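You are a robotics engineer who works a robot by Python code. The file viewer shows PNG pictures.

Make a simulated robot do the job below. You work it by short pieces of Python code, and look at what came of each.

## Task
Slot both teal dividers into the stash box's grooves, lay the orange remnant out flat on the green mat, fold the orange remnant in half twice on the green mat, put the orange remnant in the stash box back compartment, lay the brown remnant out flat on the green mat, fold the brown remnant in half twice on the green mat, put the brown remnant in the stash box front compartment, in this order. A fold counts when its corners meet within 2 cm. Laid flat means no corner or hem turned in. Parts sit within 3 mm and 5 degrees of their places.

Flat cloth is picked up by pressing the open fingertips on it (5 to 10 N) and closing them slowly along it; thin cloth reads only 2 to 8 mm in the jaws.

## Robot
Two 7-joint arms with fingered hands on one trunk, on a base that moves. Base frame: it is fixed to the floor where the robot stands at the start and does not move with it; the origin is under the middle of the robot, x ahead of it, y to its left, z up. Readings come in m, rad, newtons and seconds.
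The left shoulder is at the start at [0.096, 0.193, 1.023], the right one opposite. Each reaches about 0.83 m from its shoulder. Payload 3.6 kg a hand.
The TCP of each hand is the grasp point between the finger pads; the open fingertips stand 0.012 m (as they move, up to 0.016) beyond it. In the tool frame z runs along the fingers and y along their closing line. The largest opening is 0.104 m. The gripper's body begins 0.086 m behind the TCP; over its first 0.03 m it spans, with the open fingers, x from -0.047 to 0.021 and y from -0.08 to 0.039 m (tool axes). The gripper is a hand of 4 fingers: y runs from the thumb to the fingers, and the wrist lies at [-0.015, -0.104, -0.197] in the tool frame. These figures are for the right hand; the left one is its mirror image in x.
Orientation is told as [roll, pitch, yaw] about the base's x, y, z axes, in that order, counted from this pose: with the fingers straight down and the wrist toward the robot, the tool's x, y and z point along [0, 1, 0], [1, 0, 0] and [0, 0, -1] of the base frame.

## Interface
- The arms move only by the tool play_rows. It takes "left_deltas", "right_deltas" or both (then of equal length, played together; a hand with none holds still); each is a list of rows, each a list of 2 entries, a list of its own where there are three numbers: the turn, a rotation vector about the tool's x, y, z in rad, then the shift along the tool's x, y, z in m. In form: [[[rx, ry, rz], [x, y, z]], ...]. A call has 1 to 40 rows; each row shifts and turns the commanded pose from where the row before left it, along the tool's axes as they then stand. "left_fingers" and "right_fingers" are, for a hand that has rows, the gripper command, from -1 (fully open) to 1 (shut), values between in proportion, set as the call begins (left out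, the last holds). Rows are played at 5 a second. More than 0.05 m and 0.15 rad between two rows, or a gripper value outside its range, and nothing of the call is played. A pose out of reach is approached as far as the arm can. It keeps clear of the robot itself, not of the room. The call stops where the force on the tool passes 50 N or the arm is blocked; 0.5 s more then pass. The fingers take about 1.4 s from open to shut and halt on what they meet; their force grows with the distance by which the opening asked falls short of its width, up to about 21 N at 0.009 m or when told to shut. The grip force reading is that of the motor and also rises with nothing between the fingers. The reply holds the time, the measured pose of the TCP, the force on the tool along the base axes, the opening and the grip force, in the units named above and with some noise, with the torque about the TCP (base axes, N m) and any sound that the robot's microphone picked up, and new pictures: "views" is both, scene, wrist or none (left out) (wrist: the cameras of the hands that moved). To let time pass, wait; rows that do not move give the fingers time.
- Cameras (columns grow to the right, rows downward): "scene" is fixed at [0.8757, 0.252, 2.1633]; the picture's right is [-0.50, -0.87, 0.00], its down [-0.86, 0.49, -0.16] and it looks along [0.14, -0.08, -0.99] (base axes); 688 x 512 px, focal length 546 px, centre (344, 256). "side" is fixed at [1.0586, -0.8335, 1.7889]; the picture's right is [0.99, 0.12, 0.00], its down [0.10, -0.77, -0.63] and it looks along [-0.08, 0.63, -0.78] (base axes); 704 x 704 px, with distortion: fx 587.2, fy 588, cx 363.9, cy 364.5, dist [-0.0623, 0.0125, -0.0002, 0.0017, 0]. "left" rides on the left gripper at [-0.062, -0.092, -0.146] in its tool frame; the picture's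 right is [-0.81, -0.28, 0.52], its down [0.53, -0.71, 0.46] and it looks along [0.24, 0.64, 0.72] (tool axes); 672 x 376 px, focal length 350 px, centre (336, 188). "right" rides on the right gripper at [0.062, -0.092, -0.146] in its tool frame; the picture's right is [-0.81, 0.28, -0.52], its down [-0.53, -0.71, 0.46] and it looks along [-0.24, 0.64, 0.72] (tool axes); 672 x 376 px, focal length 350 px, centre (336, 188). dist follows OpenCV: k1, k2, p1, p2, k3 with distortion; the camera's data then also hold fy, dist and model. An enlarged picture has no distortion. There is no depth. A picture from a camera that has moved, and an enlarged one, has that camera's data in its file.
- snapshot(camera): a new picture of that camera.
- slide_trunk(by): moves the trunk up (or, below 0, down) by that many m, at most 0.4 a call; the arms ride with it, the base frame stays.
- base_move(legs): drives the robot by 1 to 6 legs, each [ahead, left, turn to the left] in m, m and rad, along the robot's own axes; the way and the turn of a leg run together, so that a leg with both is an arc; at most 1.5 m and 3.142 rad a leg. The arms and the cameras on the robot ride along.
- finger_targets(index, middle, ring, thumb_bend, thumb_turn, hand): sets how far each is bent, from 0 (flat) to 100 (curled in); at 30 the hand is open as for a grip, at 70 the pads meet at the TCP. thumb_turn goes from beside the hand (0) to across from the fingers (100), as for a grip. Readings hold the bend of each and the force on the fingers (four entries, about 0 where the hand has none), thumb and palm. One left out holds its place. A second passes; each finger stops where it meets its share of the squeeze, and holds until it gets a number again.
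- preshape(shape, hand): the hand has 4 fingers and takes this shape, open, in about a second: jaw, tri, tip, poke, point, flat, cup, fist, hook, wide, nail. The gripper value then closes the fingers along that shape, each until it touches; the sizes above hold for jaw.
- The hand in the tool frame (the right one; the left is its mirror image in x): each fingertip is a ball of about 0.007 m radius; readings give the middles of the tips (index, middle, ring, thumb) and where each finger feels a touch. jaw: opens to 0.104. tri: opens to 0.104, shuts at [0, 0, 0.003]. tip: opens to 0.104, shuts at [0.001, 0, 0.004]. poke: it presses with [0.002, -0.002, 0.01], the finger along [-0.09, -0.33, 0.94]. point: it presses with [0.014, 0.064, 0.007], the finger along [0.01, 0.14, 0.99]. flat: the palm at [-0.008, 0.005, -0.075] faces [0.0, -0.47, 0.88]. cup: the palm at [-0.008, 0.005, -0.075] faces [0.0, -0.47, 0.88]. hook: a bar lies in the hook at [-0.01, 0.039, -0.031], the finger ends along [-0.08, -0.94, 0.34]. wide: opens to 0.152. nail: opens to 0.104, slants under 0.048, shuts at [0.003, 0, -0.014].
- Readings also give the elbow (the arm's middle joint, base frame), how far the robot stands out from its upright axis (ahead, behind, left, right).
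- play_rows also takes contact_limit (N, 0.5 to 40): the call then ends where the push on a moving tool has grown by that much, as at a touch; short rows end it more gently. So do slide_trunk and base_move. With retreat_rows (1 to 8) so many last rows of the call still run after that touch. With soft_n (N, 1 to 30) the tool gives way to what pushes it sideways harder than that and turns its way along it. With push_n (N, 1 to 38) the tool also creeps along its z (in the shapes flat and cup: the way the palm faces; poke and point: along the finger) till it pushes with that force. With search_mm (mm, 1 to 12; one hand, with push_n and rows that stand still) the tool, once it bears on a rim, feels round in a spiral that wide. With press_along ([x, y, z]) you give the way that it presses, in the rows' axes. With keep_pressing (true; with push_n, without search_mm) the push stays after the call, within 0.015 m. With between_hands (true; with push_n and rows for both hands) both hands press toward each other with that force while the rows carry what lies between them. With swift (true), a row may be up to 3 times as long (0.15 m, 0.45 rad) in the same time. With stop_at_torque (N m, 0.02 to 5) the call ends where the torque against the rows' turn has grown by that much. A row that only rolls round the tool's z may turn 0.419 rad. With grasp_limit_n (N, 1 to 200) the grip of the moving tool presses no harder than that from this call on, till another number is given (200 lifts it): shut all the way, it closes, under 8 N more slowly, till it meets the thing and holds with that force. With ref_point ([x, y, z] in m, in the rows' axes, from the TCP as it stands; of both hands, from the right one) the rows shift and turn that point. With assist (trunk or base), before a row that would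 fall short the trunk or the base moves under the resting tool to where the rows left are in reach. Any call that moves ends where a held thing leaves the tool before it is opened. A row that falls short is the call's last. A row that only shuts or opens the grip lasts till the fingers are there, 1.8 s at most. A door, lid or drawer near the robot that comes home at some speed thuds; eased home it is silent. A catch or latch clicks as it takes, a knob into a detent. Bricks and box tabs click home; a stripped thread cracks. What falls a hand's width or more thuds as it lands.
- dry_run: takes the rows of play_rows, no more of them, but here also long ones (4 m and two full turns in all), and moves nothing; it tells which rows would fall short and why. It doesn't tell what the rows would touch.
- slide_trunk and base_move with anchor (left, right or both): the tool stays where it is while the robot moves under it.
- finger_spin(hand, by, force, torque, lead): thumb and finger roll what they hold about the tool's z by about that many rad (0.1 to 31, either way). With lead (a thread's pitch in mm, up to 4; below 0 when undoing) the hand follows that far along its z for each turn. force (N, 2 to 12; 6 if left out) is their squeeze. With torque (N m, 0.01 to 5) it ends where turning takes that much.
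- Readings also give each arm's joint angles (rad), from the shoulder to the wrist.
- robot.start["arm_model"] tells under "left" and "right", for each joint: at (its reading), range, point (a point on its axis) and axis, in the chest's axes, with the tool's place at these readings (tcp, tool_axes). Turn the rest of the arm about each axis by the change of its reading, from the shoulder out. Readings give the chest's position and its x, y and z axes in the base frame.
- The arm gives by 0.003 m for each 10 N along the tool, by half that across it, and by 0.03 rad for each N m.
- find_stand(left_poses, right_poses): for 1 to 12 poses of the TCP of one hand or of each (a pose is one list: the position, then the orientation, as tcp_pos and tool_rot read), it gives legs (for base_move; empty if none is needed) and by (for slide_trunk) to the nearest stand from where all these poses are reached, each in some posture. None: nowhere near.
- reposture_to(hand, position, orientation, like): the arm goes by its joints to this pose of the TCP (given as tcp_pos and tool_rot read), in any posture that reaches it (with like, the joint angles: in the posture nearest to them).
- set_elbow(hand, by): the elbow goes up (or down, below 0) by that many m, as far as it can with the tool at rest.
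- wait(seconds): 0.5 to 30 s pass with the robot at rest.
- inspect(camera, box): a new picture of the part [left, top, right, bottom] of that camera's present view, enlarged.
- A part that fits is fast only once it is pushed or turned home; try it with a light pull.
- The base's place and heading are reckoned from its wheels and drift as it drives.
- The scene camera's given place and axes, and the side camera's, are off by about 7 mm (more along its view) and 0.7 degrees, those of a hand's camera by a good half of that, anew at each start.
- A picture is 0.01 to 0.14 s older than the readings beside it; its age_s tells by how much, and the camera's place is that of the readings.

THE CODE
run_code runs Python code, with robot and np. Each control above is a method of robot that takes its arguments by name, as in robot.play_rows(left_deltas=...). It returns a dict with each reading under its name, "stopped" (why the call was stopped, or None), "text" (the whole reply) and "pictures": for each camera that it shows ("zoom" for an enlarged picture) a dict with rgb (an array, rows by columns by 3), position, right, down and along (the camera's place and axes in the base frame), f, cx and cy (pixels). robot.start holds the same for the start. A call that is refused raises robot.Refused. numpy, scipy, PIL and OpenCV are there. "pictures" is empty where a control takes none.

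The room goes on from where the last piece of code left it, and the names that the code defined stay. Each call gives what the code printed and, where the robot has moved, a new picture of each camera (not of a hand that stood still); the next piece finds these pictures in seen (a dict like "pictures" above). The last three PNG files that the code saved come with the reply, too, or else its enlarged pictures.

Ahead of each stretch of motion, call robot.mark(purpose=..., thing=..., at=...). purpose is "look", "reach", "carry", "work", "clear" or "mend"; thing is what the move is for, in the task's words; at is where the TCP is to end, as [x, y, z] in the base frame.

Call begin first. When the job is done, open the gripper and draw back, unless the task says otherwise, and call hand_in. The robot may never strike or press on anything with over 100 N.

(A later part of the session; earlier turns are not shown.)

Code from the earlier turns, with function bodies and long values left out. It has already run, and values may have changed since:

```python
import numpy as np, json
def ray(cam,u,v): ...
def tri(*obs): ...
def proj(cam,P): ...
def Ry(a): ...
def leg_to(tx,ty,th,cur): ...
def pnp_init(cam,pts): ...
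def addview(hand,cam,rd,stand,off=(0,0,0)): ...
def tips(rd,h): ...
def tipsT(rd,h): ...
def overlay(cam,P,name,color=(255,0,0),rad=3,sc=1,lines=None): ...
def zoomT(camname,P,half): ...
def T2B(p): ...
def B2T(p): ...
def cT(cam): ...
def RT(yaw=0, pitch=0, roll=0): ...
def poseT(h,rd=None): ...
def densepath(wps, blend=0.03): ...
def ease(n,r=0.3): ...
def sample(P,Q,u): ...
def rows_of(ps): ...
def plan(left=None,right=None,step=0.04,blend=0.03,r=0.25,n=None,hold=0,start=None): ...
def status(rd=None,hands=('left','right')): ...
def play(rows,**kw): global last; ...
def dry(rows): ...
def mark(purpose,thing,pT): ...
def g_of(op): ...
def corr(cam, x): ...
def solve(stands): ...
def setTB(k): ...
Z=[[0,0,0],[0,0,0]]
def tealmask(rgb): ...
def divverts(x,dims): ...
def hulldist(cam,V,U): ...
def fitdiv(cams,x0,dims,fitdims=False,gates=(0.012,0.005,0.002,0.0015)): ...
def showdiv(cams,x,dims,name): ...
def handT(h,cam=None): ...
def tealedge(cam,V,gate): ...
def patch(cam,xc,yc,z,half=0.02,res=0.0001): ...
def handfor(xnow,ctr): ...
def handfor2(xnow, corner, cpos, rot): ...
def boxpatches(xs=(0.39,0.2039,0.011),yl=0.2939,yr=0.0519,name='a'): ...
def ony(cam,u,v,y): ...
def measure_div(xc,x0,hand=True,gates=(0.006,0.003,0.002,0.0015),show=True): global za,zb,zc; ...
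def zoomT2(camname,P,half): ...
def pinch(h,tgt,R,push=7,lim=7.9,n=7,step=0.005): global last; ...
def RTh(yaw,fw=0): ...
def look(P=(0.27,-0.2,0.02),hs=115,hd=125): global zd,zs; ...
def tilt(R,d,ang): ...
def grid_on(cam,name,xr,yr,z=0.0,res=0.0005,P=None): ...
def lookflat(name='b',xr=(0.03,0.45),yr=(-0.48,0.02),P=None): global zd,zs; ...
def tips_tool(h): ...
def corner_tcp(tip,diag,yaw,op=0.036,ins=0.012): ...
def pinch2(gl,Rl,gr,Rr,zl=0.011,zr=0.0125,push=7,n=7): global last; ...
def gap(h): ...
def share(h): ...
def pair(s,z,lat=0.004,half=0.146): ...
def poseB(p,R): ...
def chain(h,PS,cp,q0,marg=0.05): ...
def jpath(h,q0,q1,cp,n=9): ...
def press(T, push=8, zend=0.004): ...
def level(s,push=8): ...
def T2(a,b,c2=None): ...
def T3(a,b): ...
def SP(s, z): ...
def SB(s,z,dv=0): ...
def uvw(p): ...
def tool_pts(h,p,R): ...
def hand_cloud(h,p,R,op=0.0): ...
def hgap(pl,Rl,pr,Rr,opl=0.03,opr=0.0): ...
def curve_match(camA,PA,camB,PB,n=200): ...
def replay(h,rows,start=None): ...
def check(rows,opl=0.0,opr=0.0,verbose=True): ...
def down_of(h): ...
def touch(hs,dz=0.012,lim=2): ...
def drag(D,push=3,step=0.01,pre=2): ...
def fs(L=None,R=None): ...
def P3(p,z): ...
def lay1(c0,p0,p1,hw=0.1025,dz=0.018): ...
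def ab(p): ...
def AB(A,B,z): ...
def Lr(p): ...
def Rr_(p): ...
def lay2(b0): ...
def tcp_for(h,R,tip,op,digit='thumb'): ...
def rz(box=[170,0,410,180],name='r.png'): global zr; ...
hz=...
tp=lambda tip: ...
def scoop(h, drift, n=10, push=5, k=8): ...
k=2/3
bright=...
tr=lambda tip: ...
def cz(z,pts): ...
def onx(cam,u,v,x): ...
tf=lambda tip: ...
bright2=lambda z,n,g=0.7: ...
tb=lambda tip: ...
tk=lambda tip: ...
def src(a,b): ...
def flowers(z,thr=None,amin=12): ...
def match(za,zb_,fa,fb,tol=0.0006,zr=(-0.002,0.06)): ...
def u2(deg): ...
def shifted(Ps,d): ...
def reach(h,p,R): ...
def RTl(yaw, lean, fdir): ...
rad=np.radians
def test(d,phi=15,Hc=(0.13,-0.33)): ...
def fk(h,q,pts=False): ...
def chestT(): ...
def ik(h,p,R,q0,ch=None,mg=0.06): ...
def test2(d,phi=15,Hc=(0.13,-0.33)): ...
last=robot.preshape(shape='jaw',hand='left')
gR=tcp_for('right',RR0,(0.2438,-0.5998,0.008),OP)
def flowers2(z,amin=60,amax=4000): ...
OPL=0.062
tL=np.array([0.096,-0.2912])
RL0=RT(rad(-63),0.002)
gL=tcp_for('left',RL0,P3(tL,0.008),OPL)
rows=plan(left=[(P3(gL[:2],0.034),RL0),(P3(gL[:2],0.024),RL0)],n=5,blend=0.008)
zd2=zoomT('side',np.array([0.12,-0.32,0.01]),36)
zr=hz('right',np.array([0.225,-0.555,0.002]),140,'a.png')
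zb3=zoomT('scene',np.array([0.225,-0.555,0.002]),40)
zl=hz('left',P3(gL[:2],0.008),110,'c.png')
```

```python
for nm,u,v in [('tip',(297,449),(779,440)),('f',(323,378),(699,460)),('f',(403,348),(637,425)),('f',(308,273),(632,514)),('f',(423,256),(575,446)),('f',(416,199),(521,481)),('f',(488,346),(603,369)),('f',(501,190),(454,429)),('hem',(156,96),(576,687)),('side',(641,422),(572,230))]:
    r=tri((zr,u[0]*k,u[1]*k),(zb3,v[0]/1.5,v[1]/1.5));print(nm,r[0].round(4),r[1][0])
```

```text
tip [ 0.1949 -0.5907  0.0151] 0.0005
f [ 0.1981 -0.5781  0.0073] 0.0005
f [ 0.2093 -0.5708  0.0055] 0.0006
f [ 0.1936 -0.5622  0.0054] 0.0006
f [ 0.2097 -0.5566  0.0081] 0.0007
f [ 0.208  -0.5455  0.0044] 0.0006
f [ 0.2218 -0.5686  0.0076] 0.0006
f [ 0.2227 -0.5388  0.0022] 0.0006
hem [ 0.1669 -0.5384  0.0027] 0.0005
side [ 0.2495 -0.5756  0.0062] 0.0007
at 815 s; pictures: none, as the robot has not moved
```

```python
OPR=0.06
RR0=RT(rad(72),-0.003);gR=tcp_for('right',RR0,(0.1985,-0.5775,0.008),OPR)
mark('mend','brown remnant',gR)
rows=plan(right=[(P3(gR[:2],0.042),RR0),(P3(gR[:2],0.024),RR0)],step=0.02,blend=0.012)
if check(rows,0,OPR):
    play(rows,right_fingers=g_of(OPR))
    s=press({'right':(gR[:2],RR0)})
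    pl,Rl=poseT('left')
    play(plan(left=[(pl+[0.012,-0.026,0.018],Rl)],step=0.012));print(gap('left'))
    print(share('right'),tipsT(last,'right'))
    zr=hz('right',P3(gR[:2],0.002)+[-0.004,-0.01,0],140,'a.png');bright(zr,'a.png',0.5)
```

```text
rows 5 min gap 0.133 at 4 dist [0.235 0.274] | every row is in reach
right T [ 0.2105 -0.5415  0.0253] rpy [-0.001  0.001  1.253] F [1.5 0.2 0. ] M [0.0, 0.01, 0.02] open 0.0578 grip 0.1 ff [0.0, 0.0, 0.0, 0.0, 0.0, 0.0] elbow [-0.08 -0.7   0.3 ] q [ 2.26  1.24 -2.    1.54  2.26 -0.98 -1.26]
  > right joints allow a turn about the tool's z of: [3.491, -2.269]
  > stops so far: 1, the hardest at 63 N
STOPPED: stopped in row 5 (right hand): the force on the tool changed by as much as was asked; the commanded pose now lies on the row's line, as far along as the tool got
right T [ 0.2097 -0.5402  0.0112] rpy [-0.    -0.002  1.257] F [0.  0.5 0.5] M [0.0, -0.01, 0.01] open 0.0583 grip 0.0 ff [0.1, 0.0, 0.1, 0.0, 0.0, 0.0] elbow [-0.08 -0.69  0.3 ] q [ 2.22  1.24 -1.98  1.54  2.27 -0.96 -1.28]
  > right joints allow a turn about the tool's z of: [3.491, -2.269]
  > stops so far: 1, the hardest at 63 N
  > stopped in row 5 (right hand): the force on the tool changed by as much as was asked; the commanded pose now lies on the row's line, as far along as the tool got
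right T [ 0.2099 -0.54    0.0114] rpy [-0.005  0.     1.263] F [-2.3 -0.8  9.2] M [0.24, -0.2, 0.02] open 0.0597 grip 0.0 ff [0.0, 0.0, 0.0, 0.0, 0.0, 0.0] elbow [-0.08 -0.69  0.3 ] q [ 2.21  1.24 -1.98  1.53  2.27 -0.96 -1.28]
  > right joints allow a turn about the tool's z of: [0.698, -2.269]
  > stops so far: 1, the hardest at 63 N
{'right': (0.0328, 9.2)}
left T [ 0.1252 -0.3517  0.0304] rpy [ 0.005 -0.006 -1.1  ] F [0.3 0.1 0.9] M [0.01, 0.02, 0.0] open 0.0002 grip 12.4 ff [0.0, 0.0, 0.0, 0.0, 0.0, 0.1] elbow [0.1  0.03 0.28] q [ 2.06  0.27 -1.75  1.96  0.99 -0.91  0.79]
  > left joints allow a turn about the tool's z of: [2.618, -2.443]
  > stops so far: 1, the hardest at 63 N
0.0129
(0.0242, 8.4) [[ 0.2153 -0.5033  0.0073]
 [ 0.2319 -0.5078  0.0084]
 [ 0.2473 -0.5126  0.0121]
 [ 0.1986 -0.5759  0.009 ]]
at 821 s; pictures: scene, right, left, side, a.png
```

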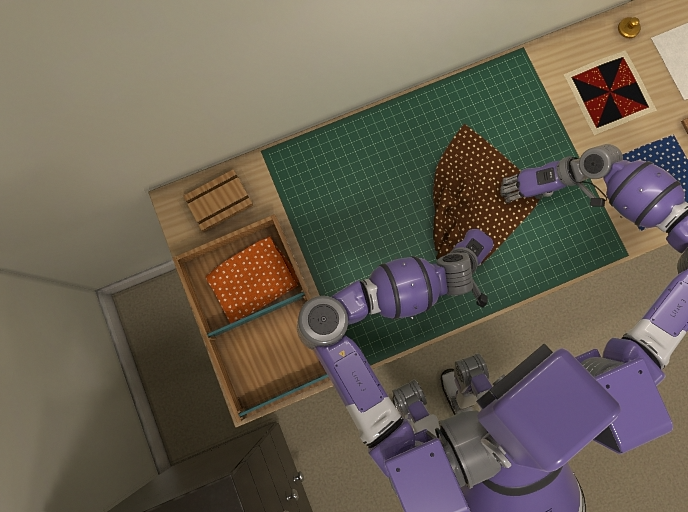

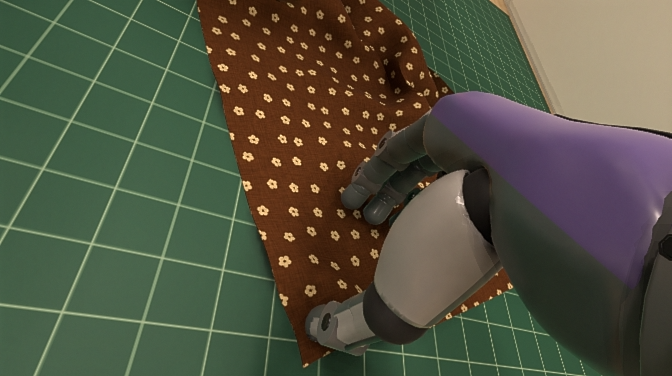

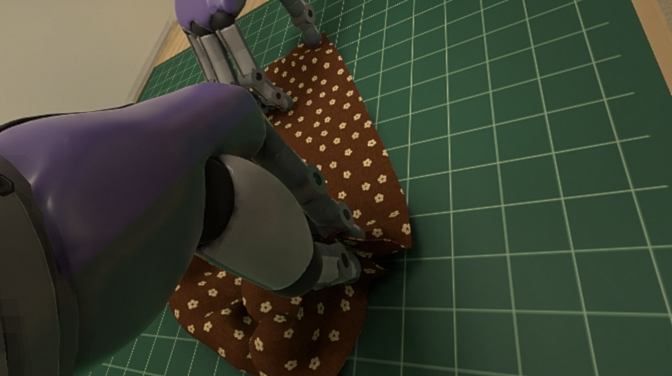

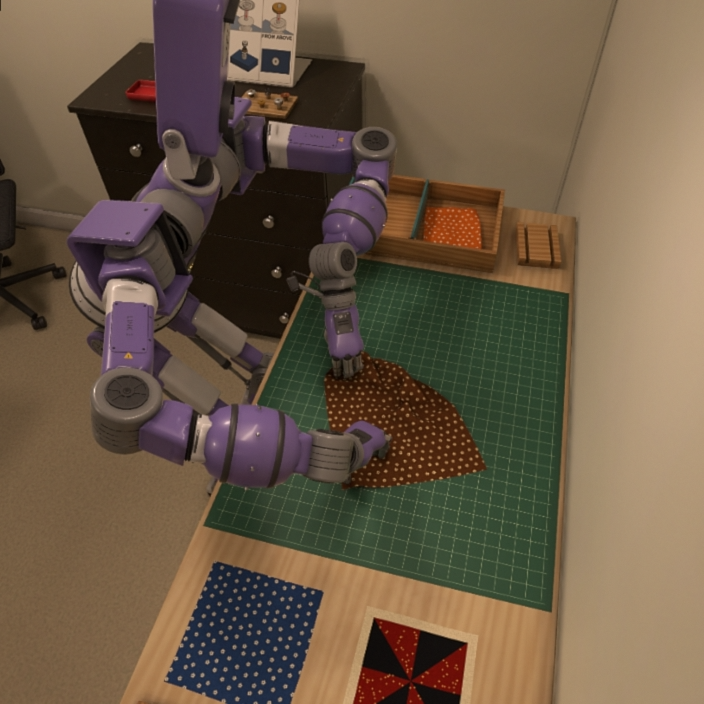

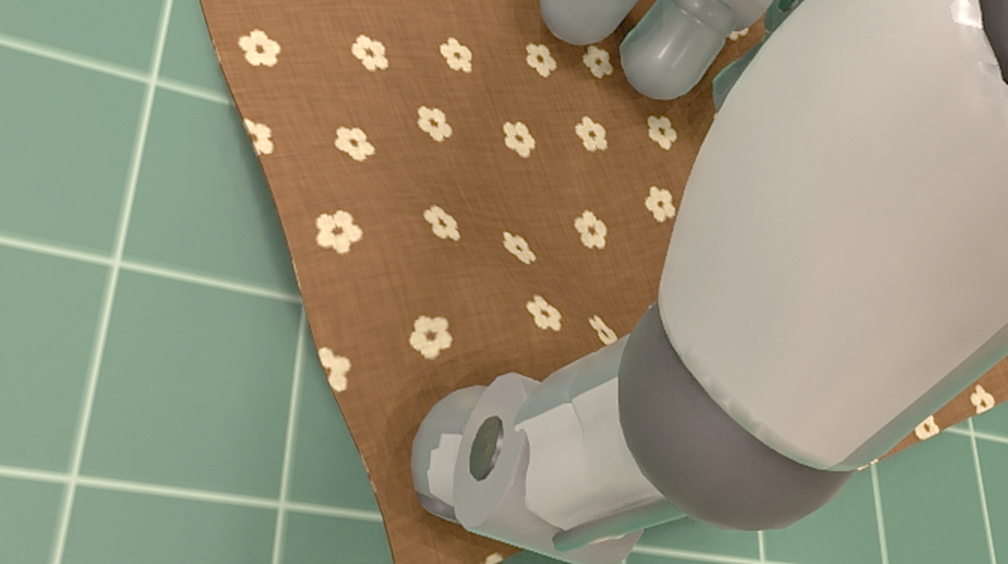

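```python
play({'right_deltas':[[[-0.009,0,0],[0,0,0]],Z]},push_n=8)
s={'right':share('right')};print(s)
if abs(s['right'][0])<0.02:
    mark('work','brown remnant',poseT('right')[0])
    play({'right_deltas':[Z]*10},push_n=7,right_fingers=1,grasp_limit_n=7.9)
    print(gap('right'),gap('left'))
zr=hz('right',P3(gR[:2],0.006),120,'a.png');bright(zr,'a.png',0.5)
```

```text
right T [ 0.2098 -0.5408  0.0116] rpy [-0.002 -0.003  1.26 ] F [-0.2 -0.4  8.8] M [-0.07, 0.08, -0.01] open 0.0536 grip 5.1 ff [0.0, 0.1, 0.0, 0.0, 0.0, 0.1] elbow [-0.08 -0.69  0.3 ] q [ 2.21  1.24 -1.98  1.53  2.27 -0.96 -1.28]
  > right joints allow a turn about the tool's z of: [0.698, -2.269]
  > stops so far: 1, the hardest at 63 N
{'right': (-0.011, 8.8)}
right T [ 0.2117 -0.5394  0.011 ] rpy [ 0.002 -0.01   1.262] F [0.1 1.9 6.9] M [0.12, -0.03, 0.0] open 0.0129 grip 8.1 ff [0.0, 0.0, 0.1, 0.1, 0.1, 0.0] elbow [-0.08 -0.69  0.3 ] q [ 2.2   1.23 -1.98  1.52  2.28 -0.96 -1.3 ]
  > right joints allow a turn about the tool's z of: [0.698, -2.269]
  > stops so far: 1, the hardest at 63 N
0.0172 0.0129
at 825 s; pictures: scene, right, side, a.png
```

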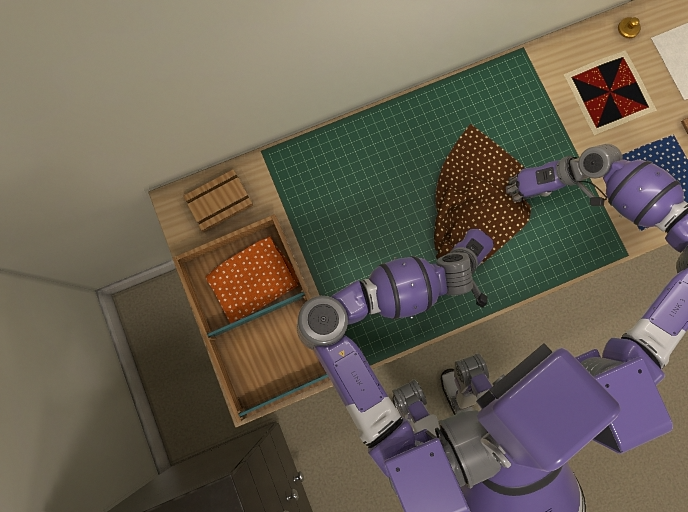

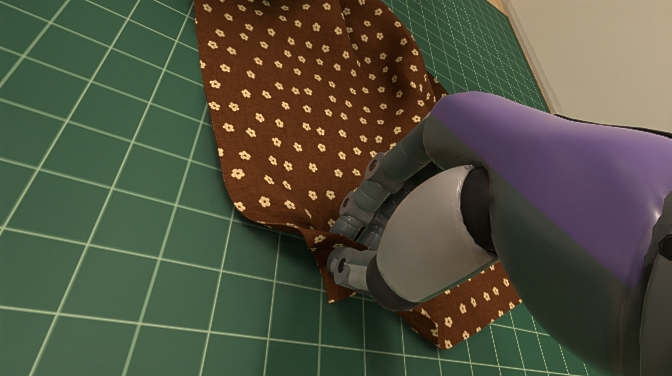

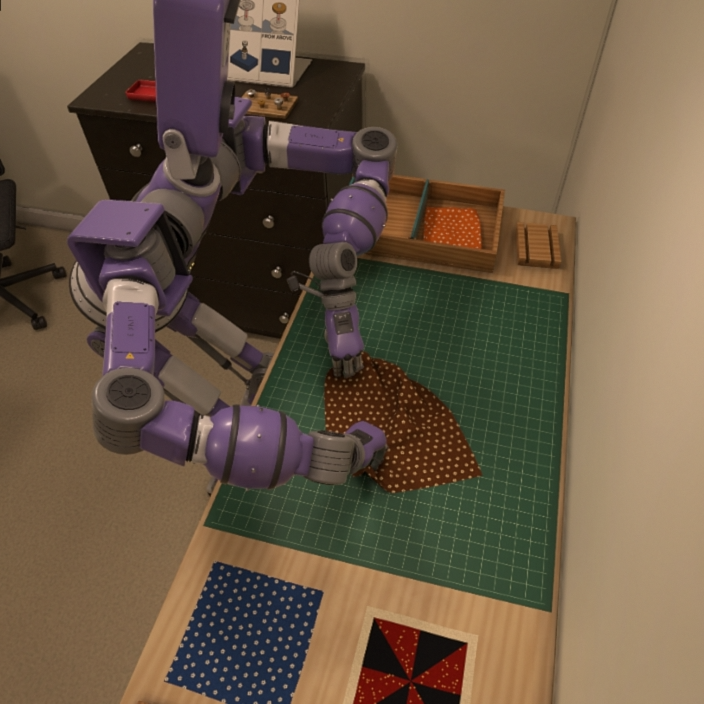

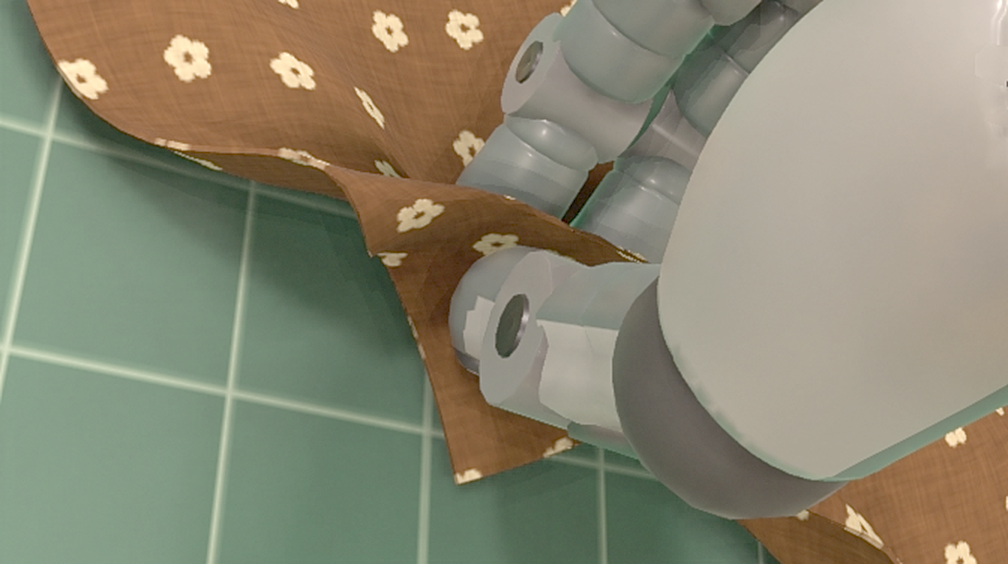

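```python
play({'right_deltas':[Z]*4},push_n=5,right_fingers=1,grasp_limit_n=12);print(gap('right'))
phi=27;f=u2(phi);r=u2(phi-90)
pl,Rl=poseT('left');pr,Rr=poseT('right')
HL=np.array([0.335,-0.135]);HR=HL+0.224*r+0.022*f;print(HR)
L=[(pl+[0,0,0.03],Rl),((0.19,-0.27,0.20),RTl(rad(-55),0.15,rad(phi))),(P3(HL,0.31),RTl(rad(-46),0.35,rad(phi)))]
Rr_l=[(pr+[0,0,0.048],Rr),((0.30,-0.455,0.19),RTl(rad(68),0.2,rad(phi))),(P3(HR,0.29),RTl(rad(62),0.45,rad(phi)))]
rows=plan(left=L,right=Rr_l,step=0.03,blend=0.04)
if gap('right')>0.009 and check(rows):
    mark('work','brown remnant',L[-1][0])
    play(rows);print(gap('left'),gap('right'))
    zd=zoomT('side',np.array([0.39,-0.23,0.15]),125);bright2(zd,'a.png',0.55)
    zb=zoomT('scene',np.array([0.39,-0.23,0.2]),110);bright2(zb,'b.png',0.55)
```

```text
right T [ 0.2114 -0.5408  0.0106] rpy [ 0.004 -0.009  1.262] F [0.7 1.  5.5] M [0.07, -0.01, 0.02] open 0.0075 grip 11.5 ff [0.0, 0.0, 0.0, 0.0, 0.1, 0.1] elbow [-0.08 -0.69  0.3 ] q [ 2.2   1.23 -1.97  1.52  2.28 -0.96 -1.29]
  > right joints allow a turn about the tool's z of: [0.698, -2.269]
  > stops so far: 1, the hardest at 63 N
0.0133
[ 0.4563 -0.3246]
rows 19 min gap 0.12 at 0 dist [0.209 0.226] | every row is in reach
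left T [ 0.3349 -0.1356  0.3108] rpy [ 0.336 -0.098 -0.819] F [ 0.2 -0.7 -0.8] M [0.01, -0.01, -0.02] open 0.0002 grip 12.4 ff [0.1, 0.0, 0.0, 0.0, 0.1, 0.0] elbow [0.04 0.14 0.4 ] q [ 2.51  0.62 -1.52  1.57  1.47 -1.15  0.11]
right T [ 0.4553 -0.3237  0.2874] rpy [-0.279 -0.363  1.13 ] F [-0.3 -0.  -0.8] M [-0.02, 0.01, 0.02] open 0.0075 grip 12.5 ff [0.0, 0.0, 0.0, 0.0, 0.0, 0.0] elbow [ 0.07 -0.53  0.37] q [ 2.39  0.49 -1.66  0.84  2.32 -0.87 -0.99]
  > left joints allow a turn about the tool's z of: [1.396, -2.793]
  > right joints allow a turn about the tool's z of: [0.524, -0.175]
  > stops so far: 1, the hardest at 63 N
0.0122 0.0135
at 832 s; pictures: scene, right, left, side, a.png, b.png
```

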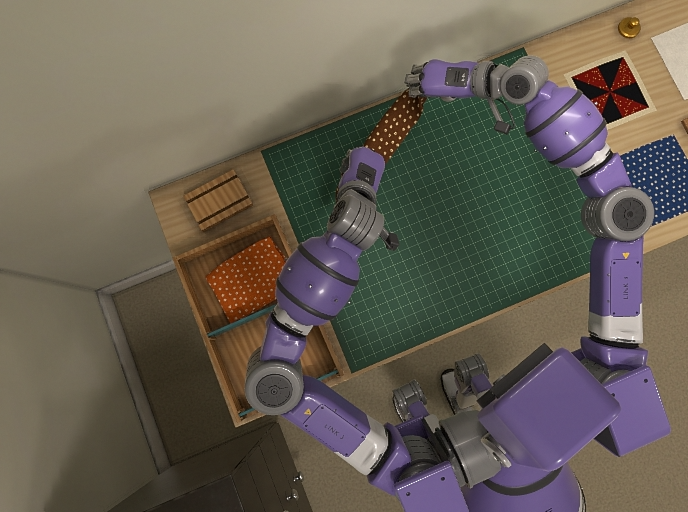

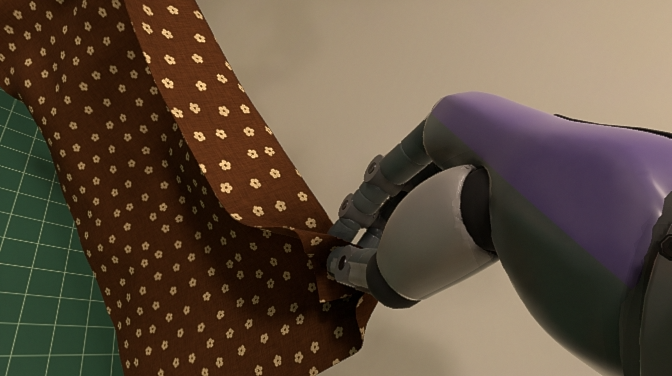

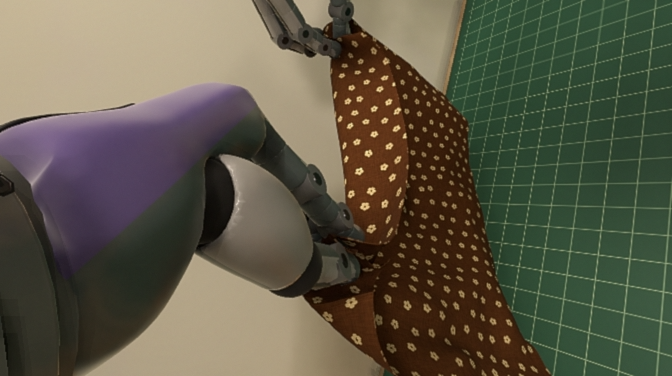

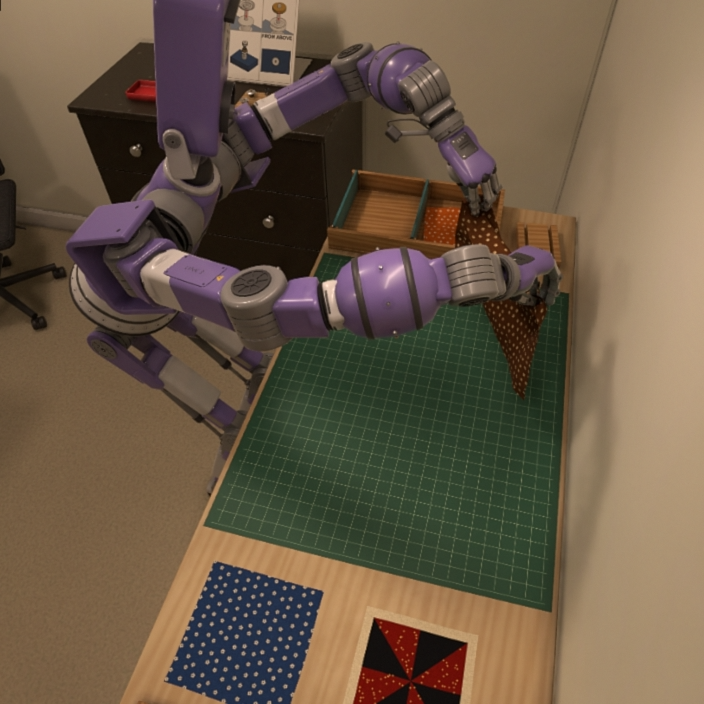

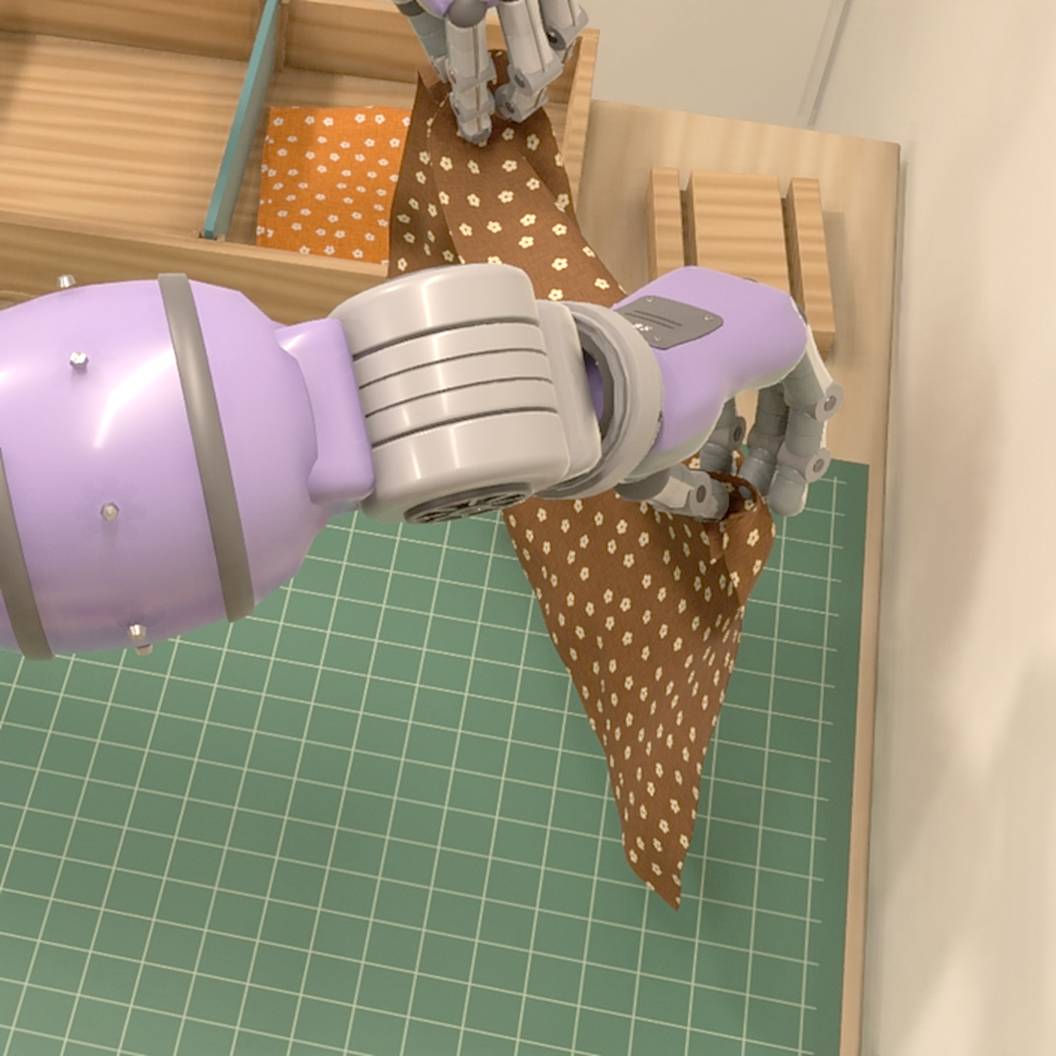

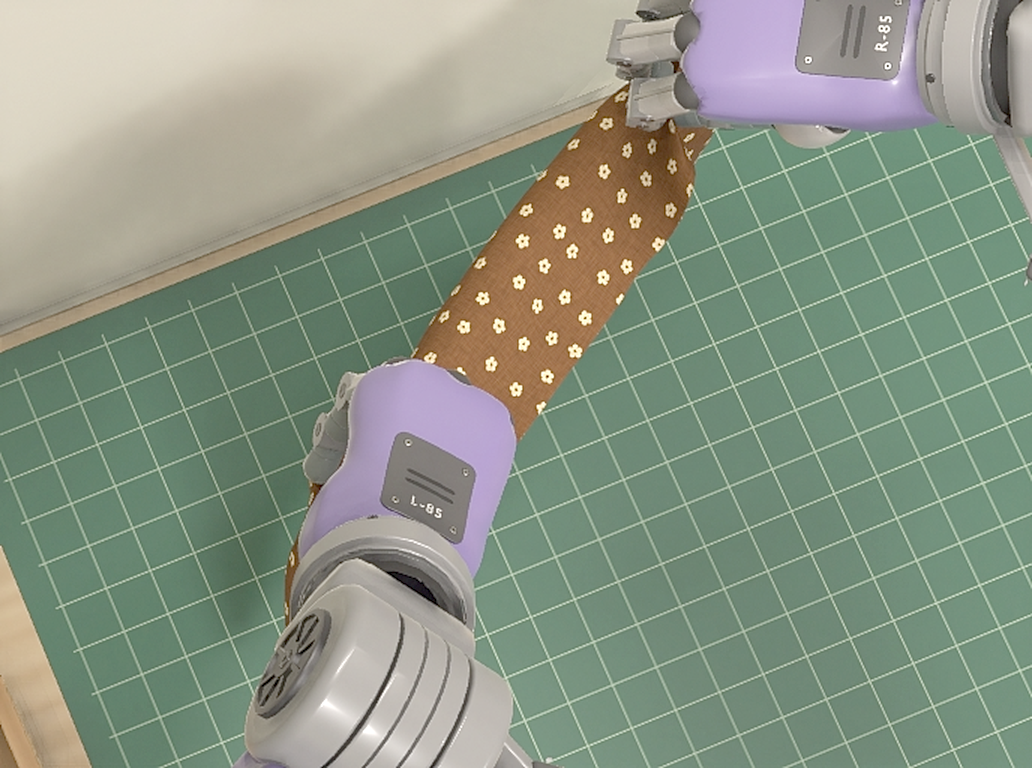

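```python
cr=handT('right');cl=handT('left')
bright2(cr,'a.png',0.5);bright2(cl,'b.png',0.5)
print('W',tri((cl,466,122),(zd,679/1.5,910/1.5)))
print(proj(cr,np.array([[0.30,-0.06,0.04],[0.30,-0.06,0.1],[0.335,-0.135,0.04]])),proj(cl,np.array([[0.30,-0.06,0.04],[0.335,-0.135,0.04]])))
zb=zoomT('scene',np.array([0.31,-0.08,0.12]),45);bright2(zb,'c.png',0.55)
```

```text
W (array([ 0.4876, -0.3541,  0.0485]), [0.0043, 0.0043])
[[-59.5795  78.8   ]
 [-32.6764  31.7868]
 [-33.1413 157.9005]] [[600.6262 422.6878]
 [565.1865 315.3249]]
at 832 s; pictures: a.png, b.png, c.png
```

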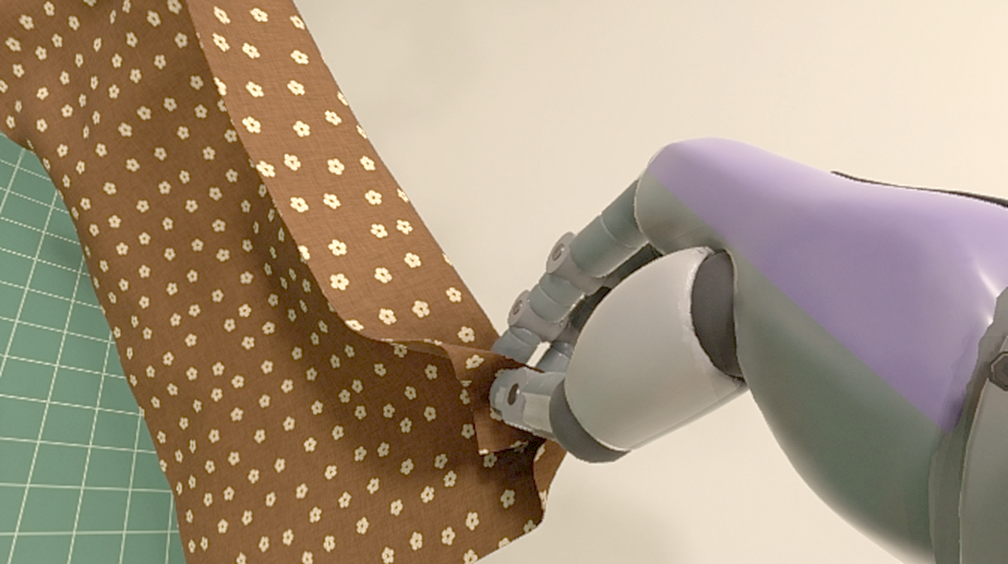

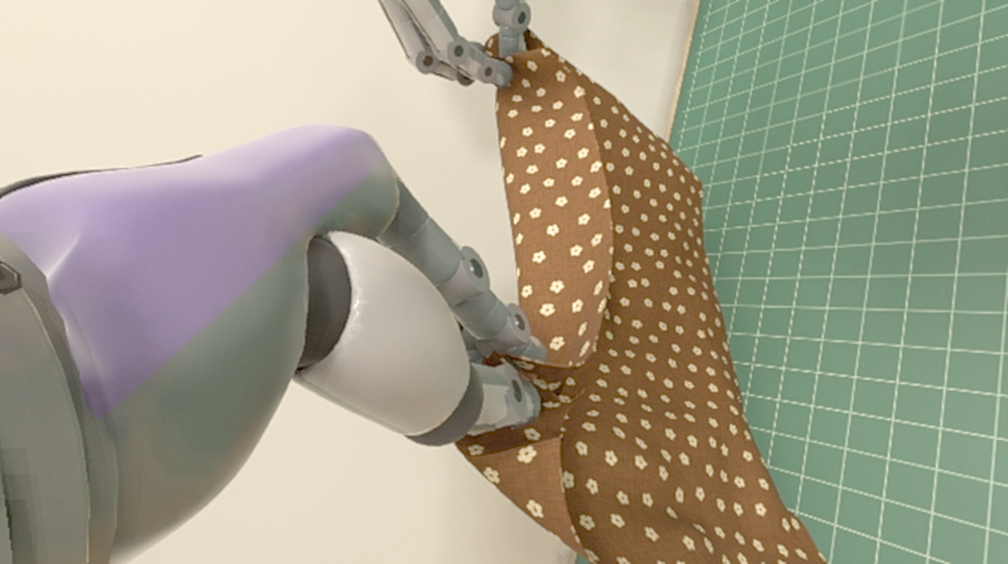

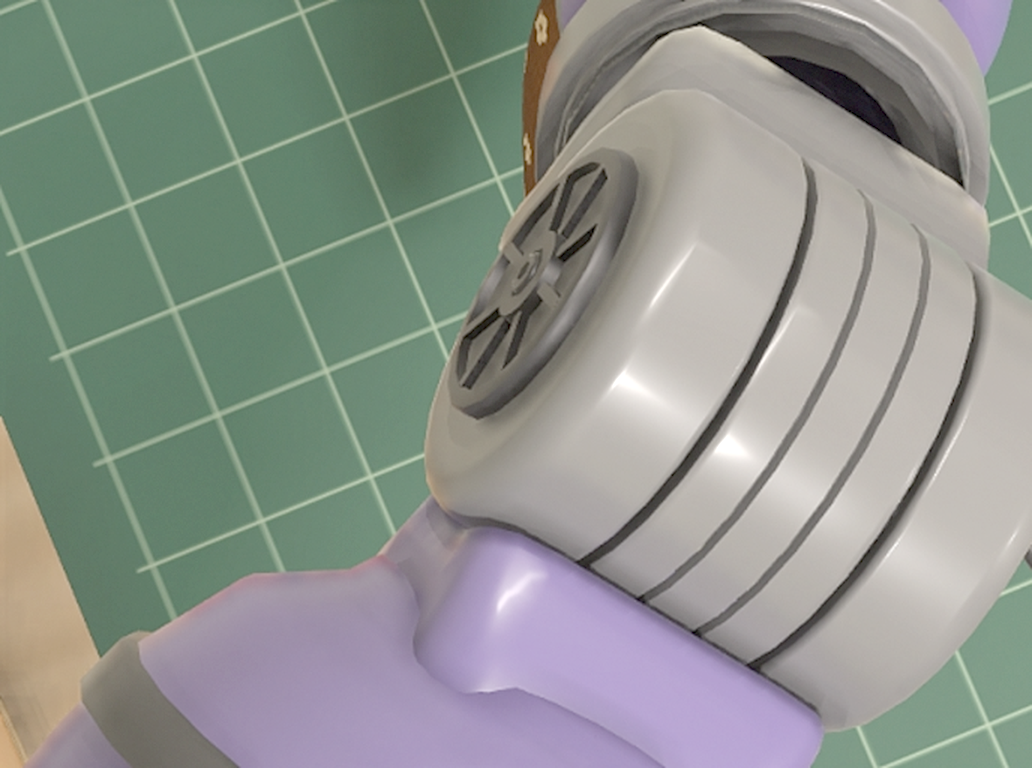

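```python
pl,Rl=poseT('left');pr,Rr=poseT('right');pl0,pr0=pl.copy(),pr.copy()
def wl(s,z,yaw,lean,dr=0.0): return (P3(pl0[:2]-s*f+dr*r,z),RTl(rad(yaw),lean,rad(phi)))
def wr(s,z,yaw,lean,dr=0.0): return (P3(pr0[:2]-s*f+dr*r,z),RTl(rad(yaw),lean,rad(phi)))
L=[wl(-0.02,0.282,-46,0.38),wl(0.035,0.247,-46,0.3),wl(0.10,0.20,-45,0.2),wl(0.185,0.125,-44,0.0)]
Rr_l=[wr(0.0,0.258,63,0.45),wr(0.045,0.226,65,0.37),wr(0.10,0.182,68,0.25),wr(0.175,0.115,72,0.0)]
rows=plan(left=L,right=Rr_l,step=0.022,blend=0.02)
if check(rows):
    mark('work','brown remnant',L[-1][0])
    play(rows);print(gap('left'),gap('right'))
    zd=zoomT('side',np.array([0.30,-0.27,0.05]),125);bright2(zd,'a.png',0.55)
    zb=zoomT('scene',np.array([0.30,-0.25,0.03]),110);bright2(zb,'b.png',0.55)
```

```text
rows 17 min gap 0.136 at 2 dist [0.224 0.225] | every row is in reach
left T [ 0.1722 -0.2193  0.1261] rpy [ 0.003 -0.007 -0.767] F [-0.3 -0.3  0.3] M [0.0, 0.01, 0.04] open 0.0002 grip 12.0 ff [0.0, 0.1, 0.0, 0.1, 0.0, 0.0] elbow [0.05 0.15 0.33] q [ 2.24  0.67 -1.63  2.16  1.18 -1.06  0.85]
right T [ 0.2975 -0.4053  0.1143] rpy [0.004 0.004 1.262] F [-1.2 -0.1  1.2] M [-0.04, 0.02, 0.03] open 0.0075 grip 12.1 ff [0.1, 0.1, 0.0, 0.0, 0.1, 0.0] elbow [ 0.02 -0.62  0.34] q [ 2.35  0.85 -1.9   1.39  2.25 -1.01 -0.93]
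  > left joints allow a turn about the tool's z of: [3.491, -2.967]
  > right joints allow a turn about the tool's z of: [3.84, -1.222]
  > stops so far: 1, the hardest at 63 N
0.0122 0.014
at 836 s; pictures: scene, right, left, side, a.png, b.png
```

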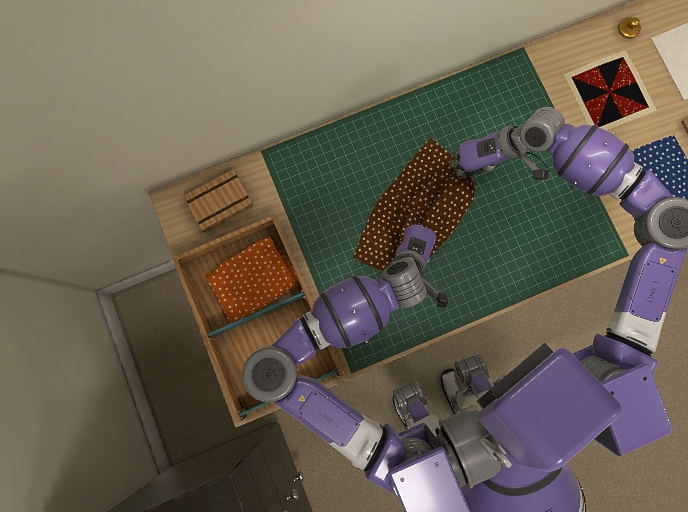

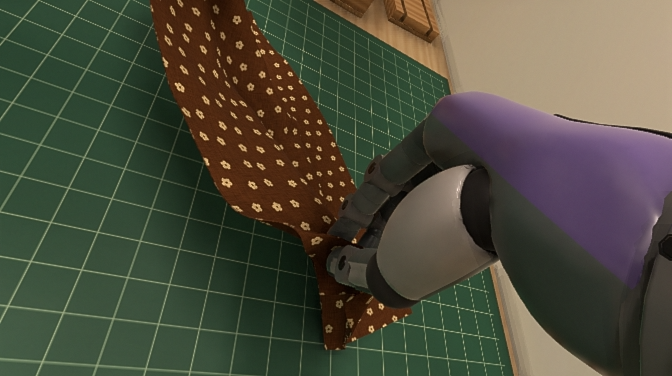

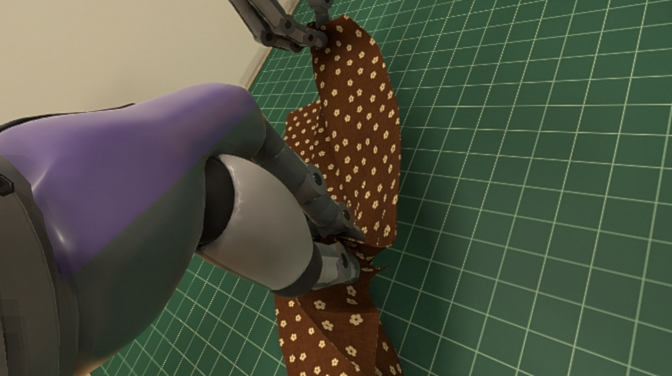

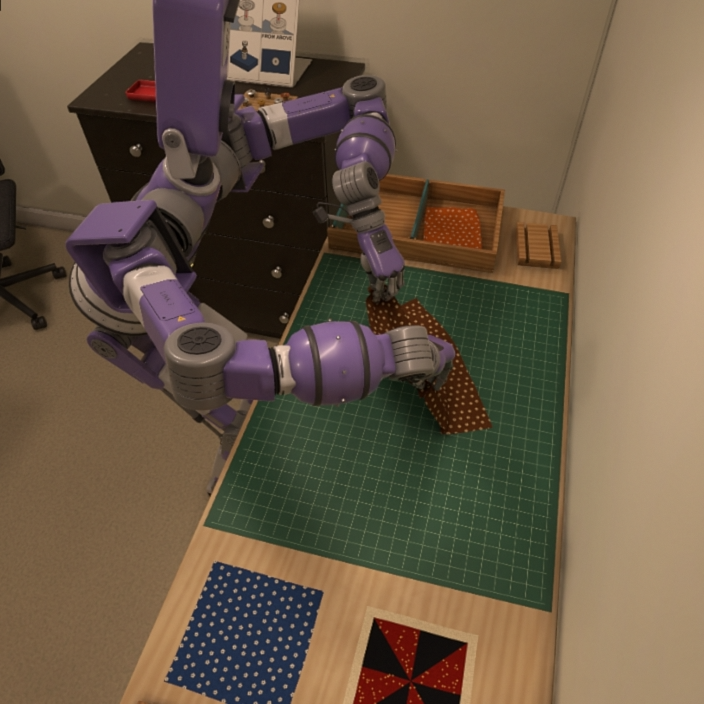

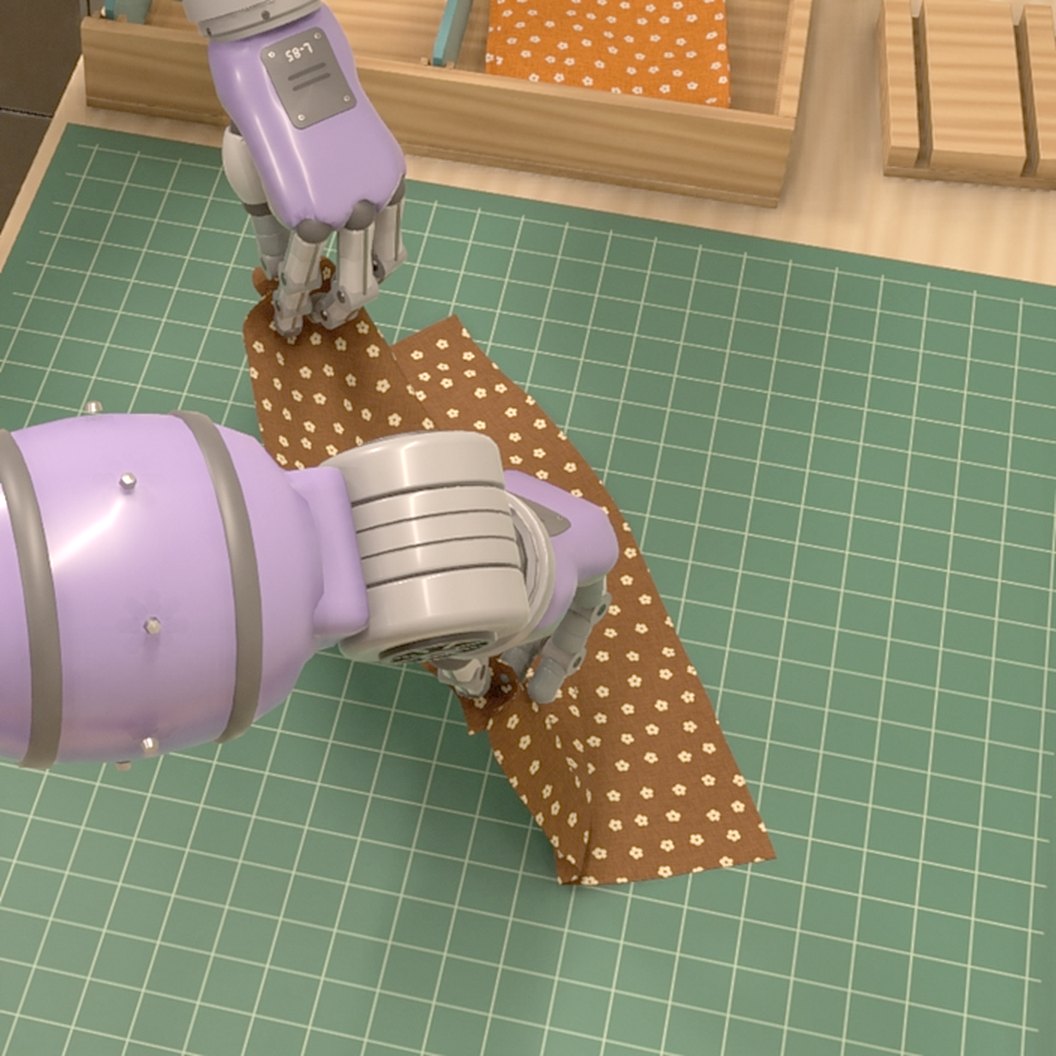

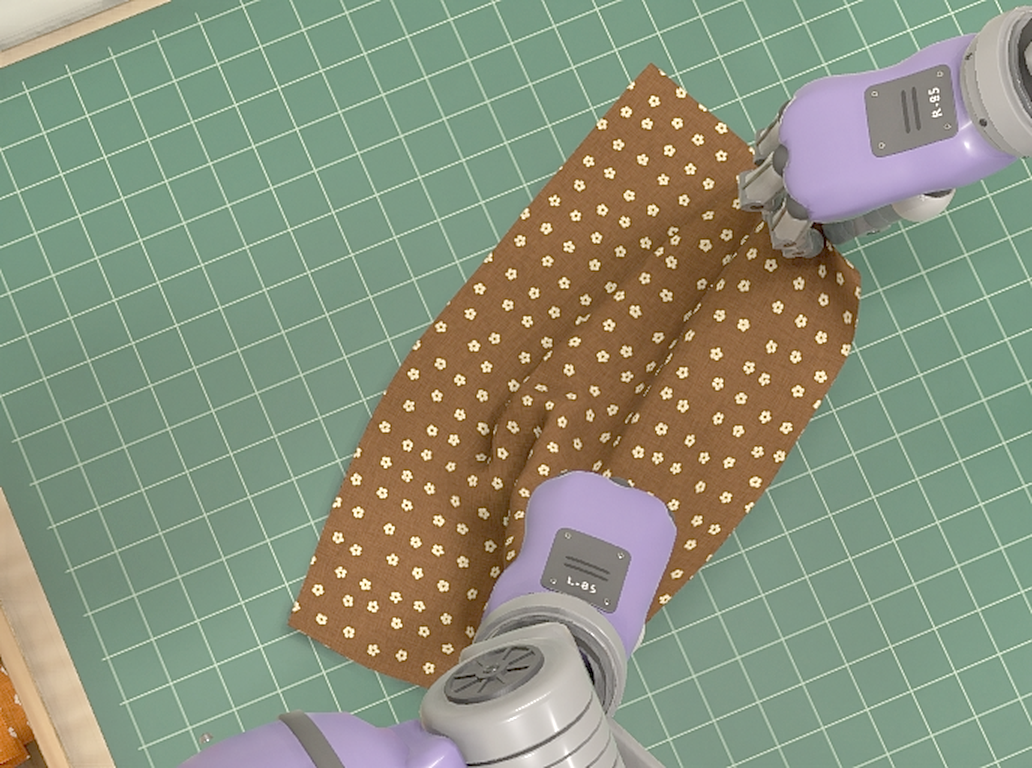

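```python
W2=tri((zb,652/1.5,63/1.5),(zd,776/1.5,858/1.5));D2=tri((zb,288/1.5,623/1.5),(zd,457/1.5,315/1.5));print(W2,D2,np.linalg.norm(W2[0]-D2[0]),np.degrees(np.arctan2(*(W2[0]-D2[0])[1::-1]))+90)
zl=hz('left',poseT('left')[0]+[0,0,-0.03],170,'a.png');bright(zl,'a.png',0.5)
zr=hz('right',poseT('right')[0]+[0,0,-0.02],170,'b.png');bright(zr,'b.png',0.5)
```

```text
(array([ 0.443 , -0.396 ,  0.0007]), [0.0002, 0.0002]) (array([ 0.2334, -0.0934,  0.0092]), [0.0001, 0.0001]) 0.3681597949133354 34.711758127264844
at 836 s; pictures: a.png, b.png
```

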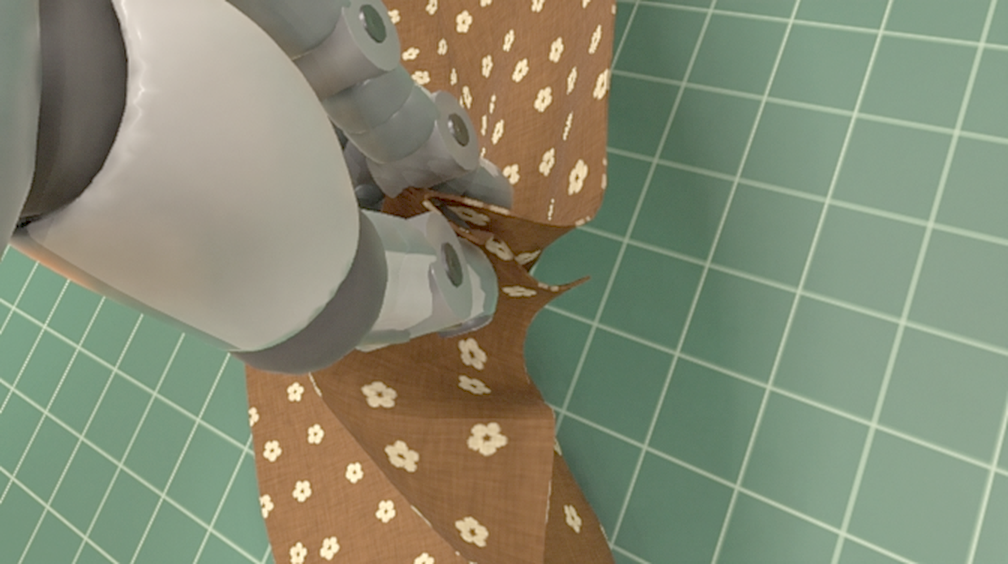

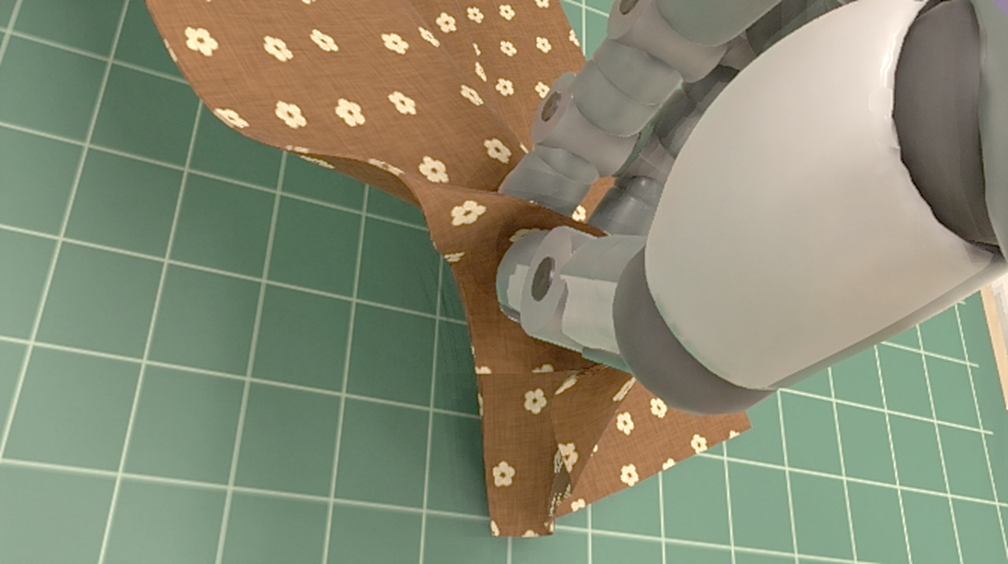

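```python
zd5=zoomT('side',poseT('left')[0]+[0,0,-0.015],26);bright2(zd5,'a.png',0.5)
zd6=zoomT('side',poseT('right')[0]+[0,0,-0.02],30);bright2(zd6,'b.png',0.5)
for h,z,uv in(('left',zl,(590,278)),('right',zr,(474,374))):
    o,d=ray(z,uv[0]*k,uv[1]*k);p,R=poseT(h)
    for t in np.arange(0.17,0.225,0.01):
        P=o+d/np.linalg.norm(d)*t;print(h,t.round(2),(R.T@(P-p)).round(3),(proj(zd5 if h=='left' else zd6,P)[0]*1.5).round())
```

```text
left 0.17 [-0.023 -0.02   0.005] [243. 427.]
left 0.18 [-0.02  -0.016  0.014] [286. 505.]
left 0.19 [-0.018 -0.011  0.023] [329. 583.]
left 0.2 [-0.016 -0.007  0.031] [372. 660.]
left 0.21 [-0.013 -0.003  0.04 ] [414. 737.]
left 0.22 [-0.011  0.001  0.049] [455. 813.]
right 0.17 [ 0.008 -0.028  0.   ] [347. 570.]
right 0.18 [ 0.004 -0.024  0.009] [390. 607.]
right 0.19 [ 0.001 -0.02   0.017] [433. 643.]
right 0.2 [-0.003 -0.016  0.026] [475. 678.]
right 0.21 [-0.006 -0.012  0.034] [517. 713.]
right 0.22 [-0.01  -0.008  0.043] [558. 748.]
at 836 s; pictures: a.png, b.png
```

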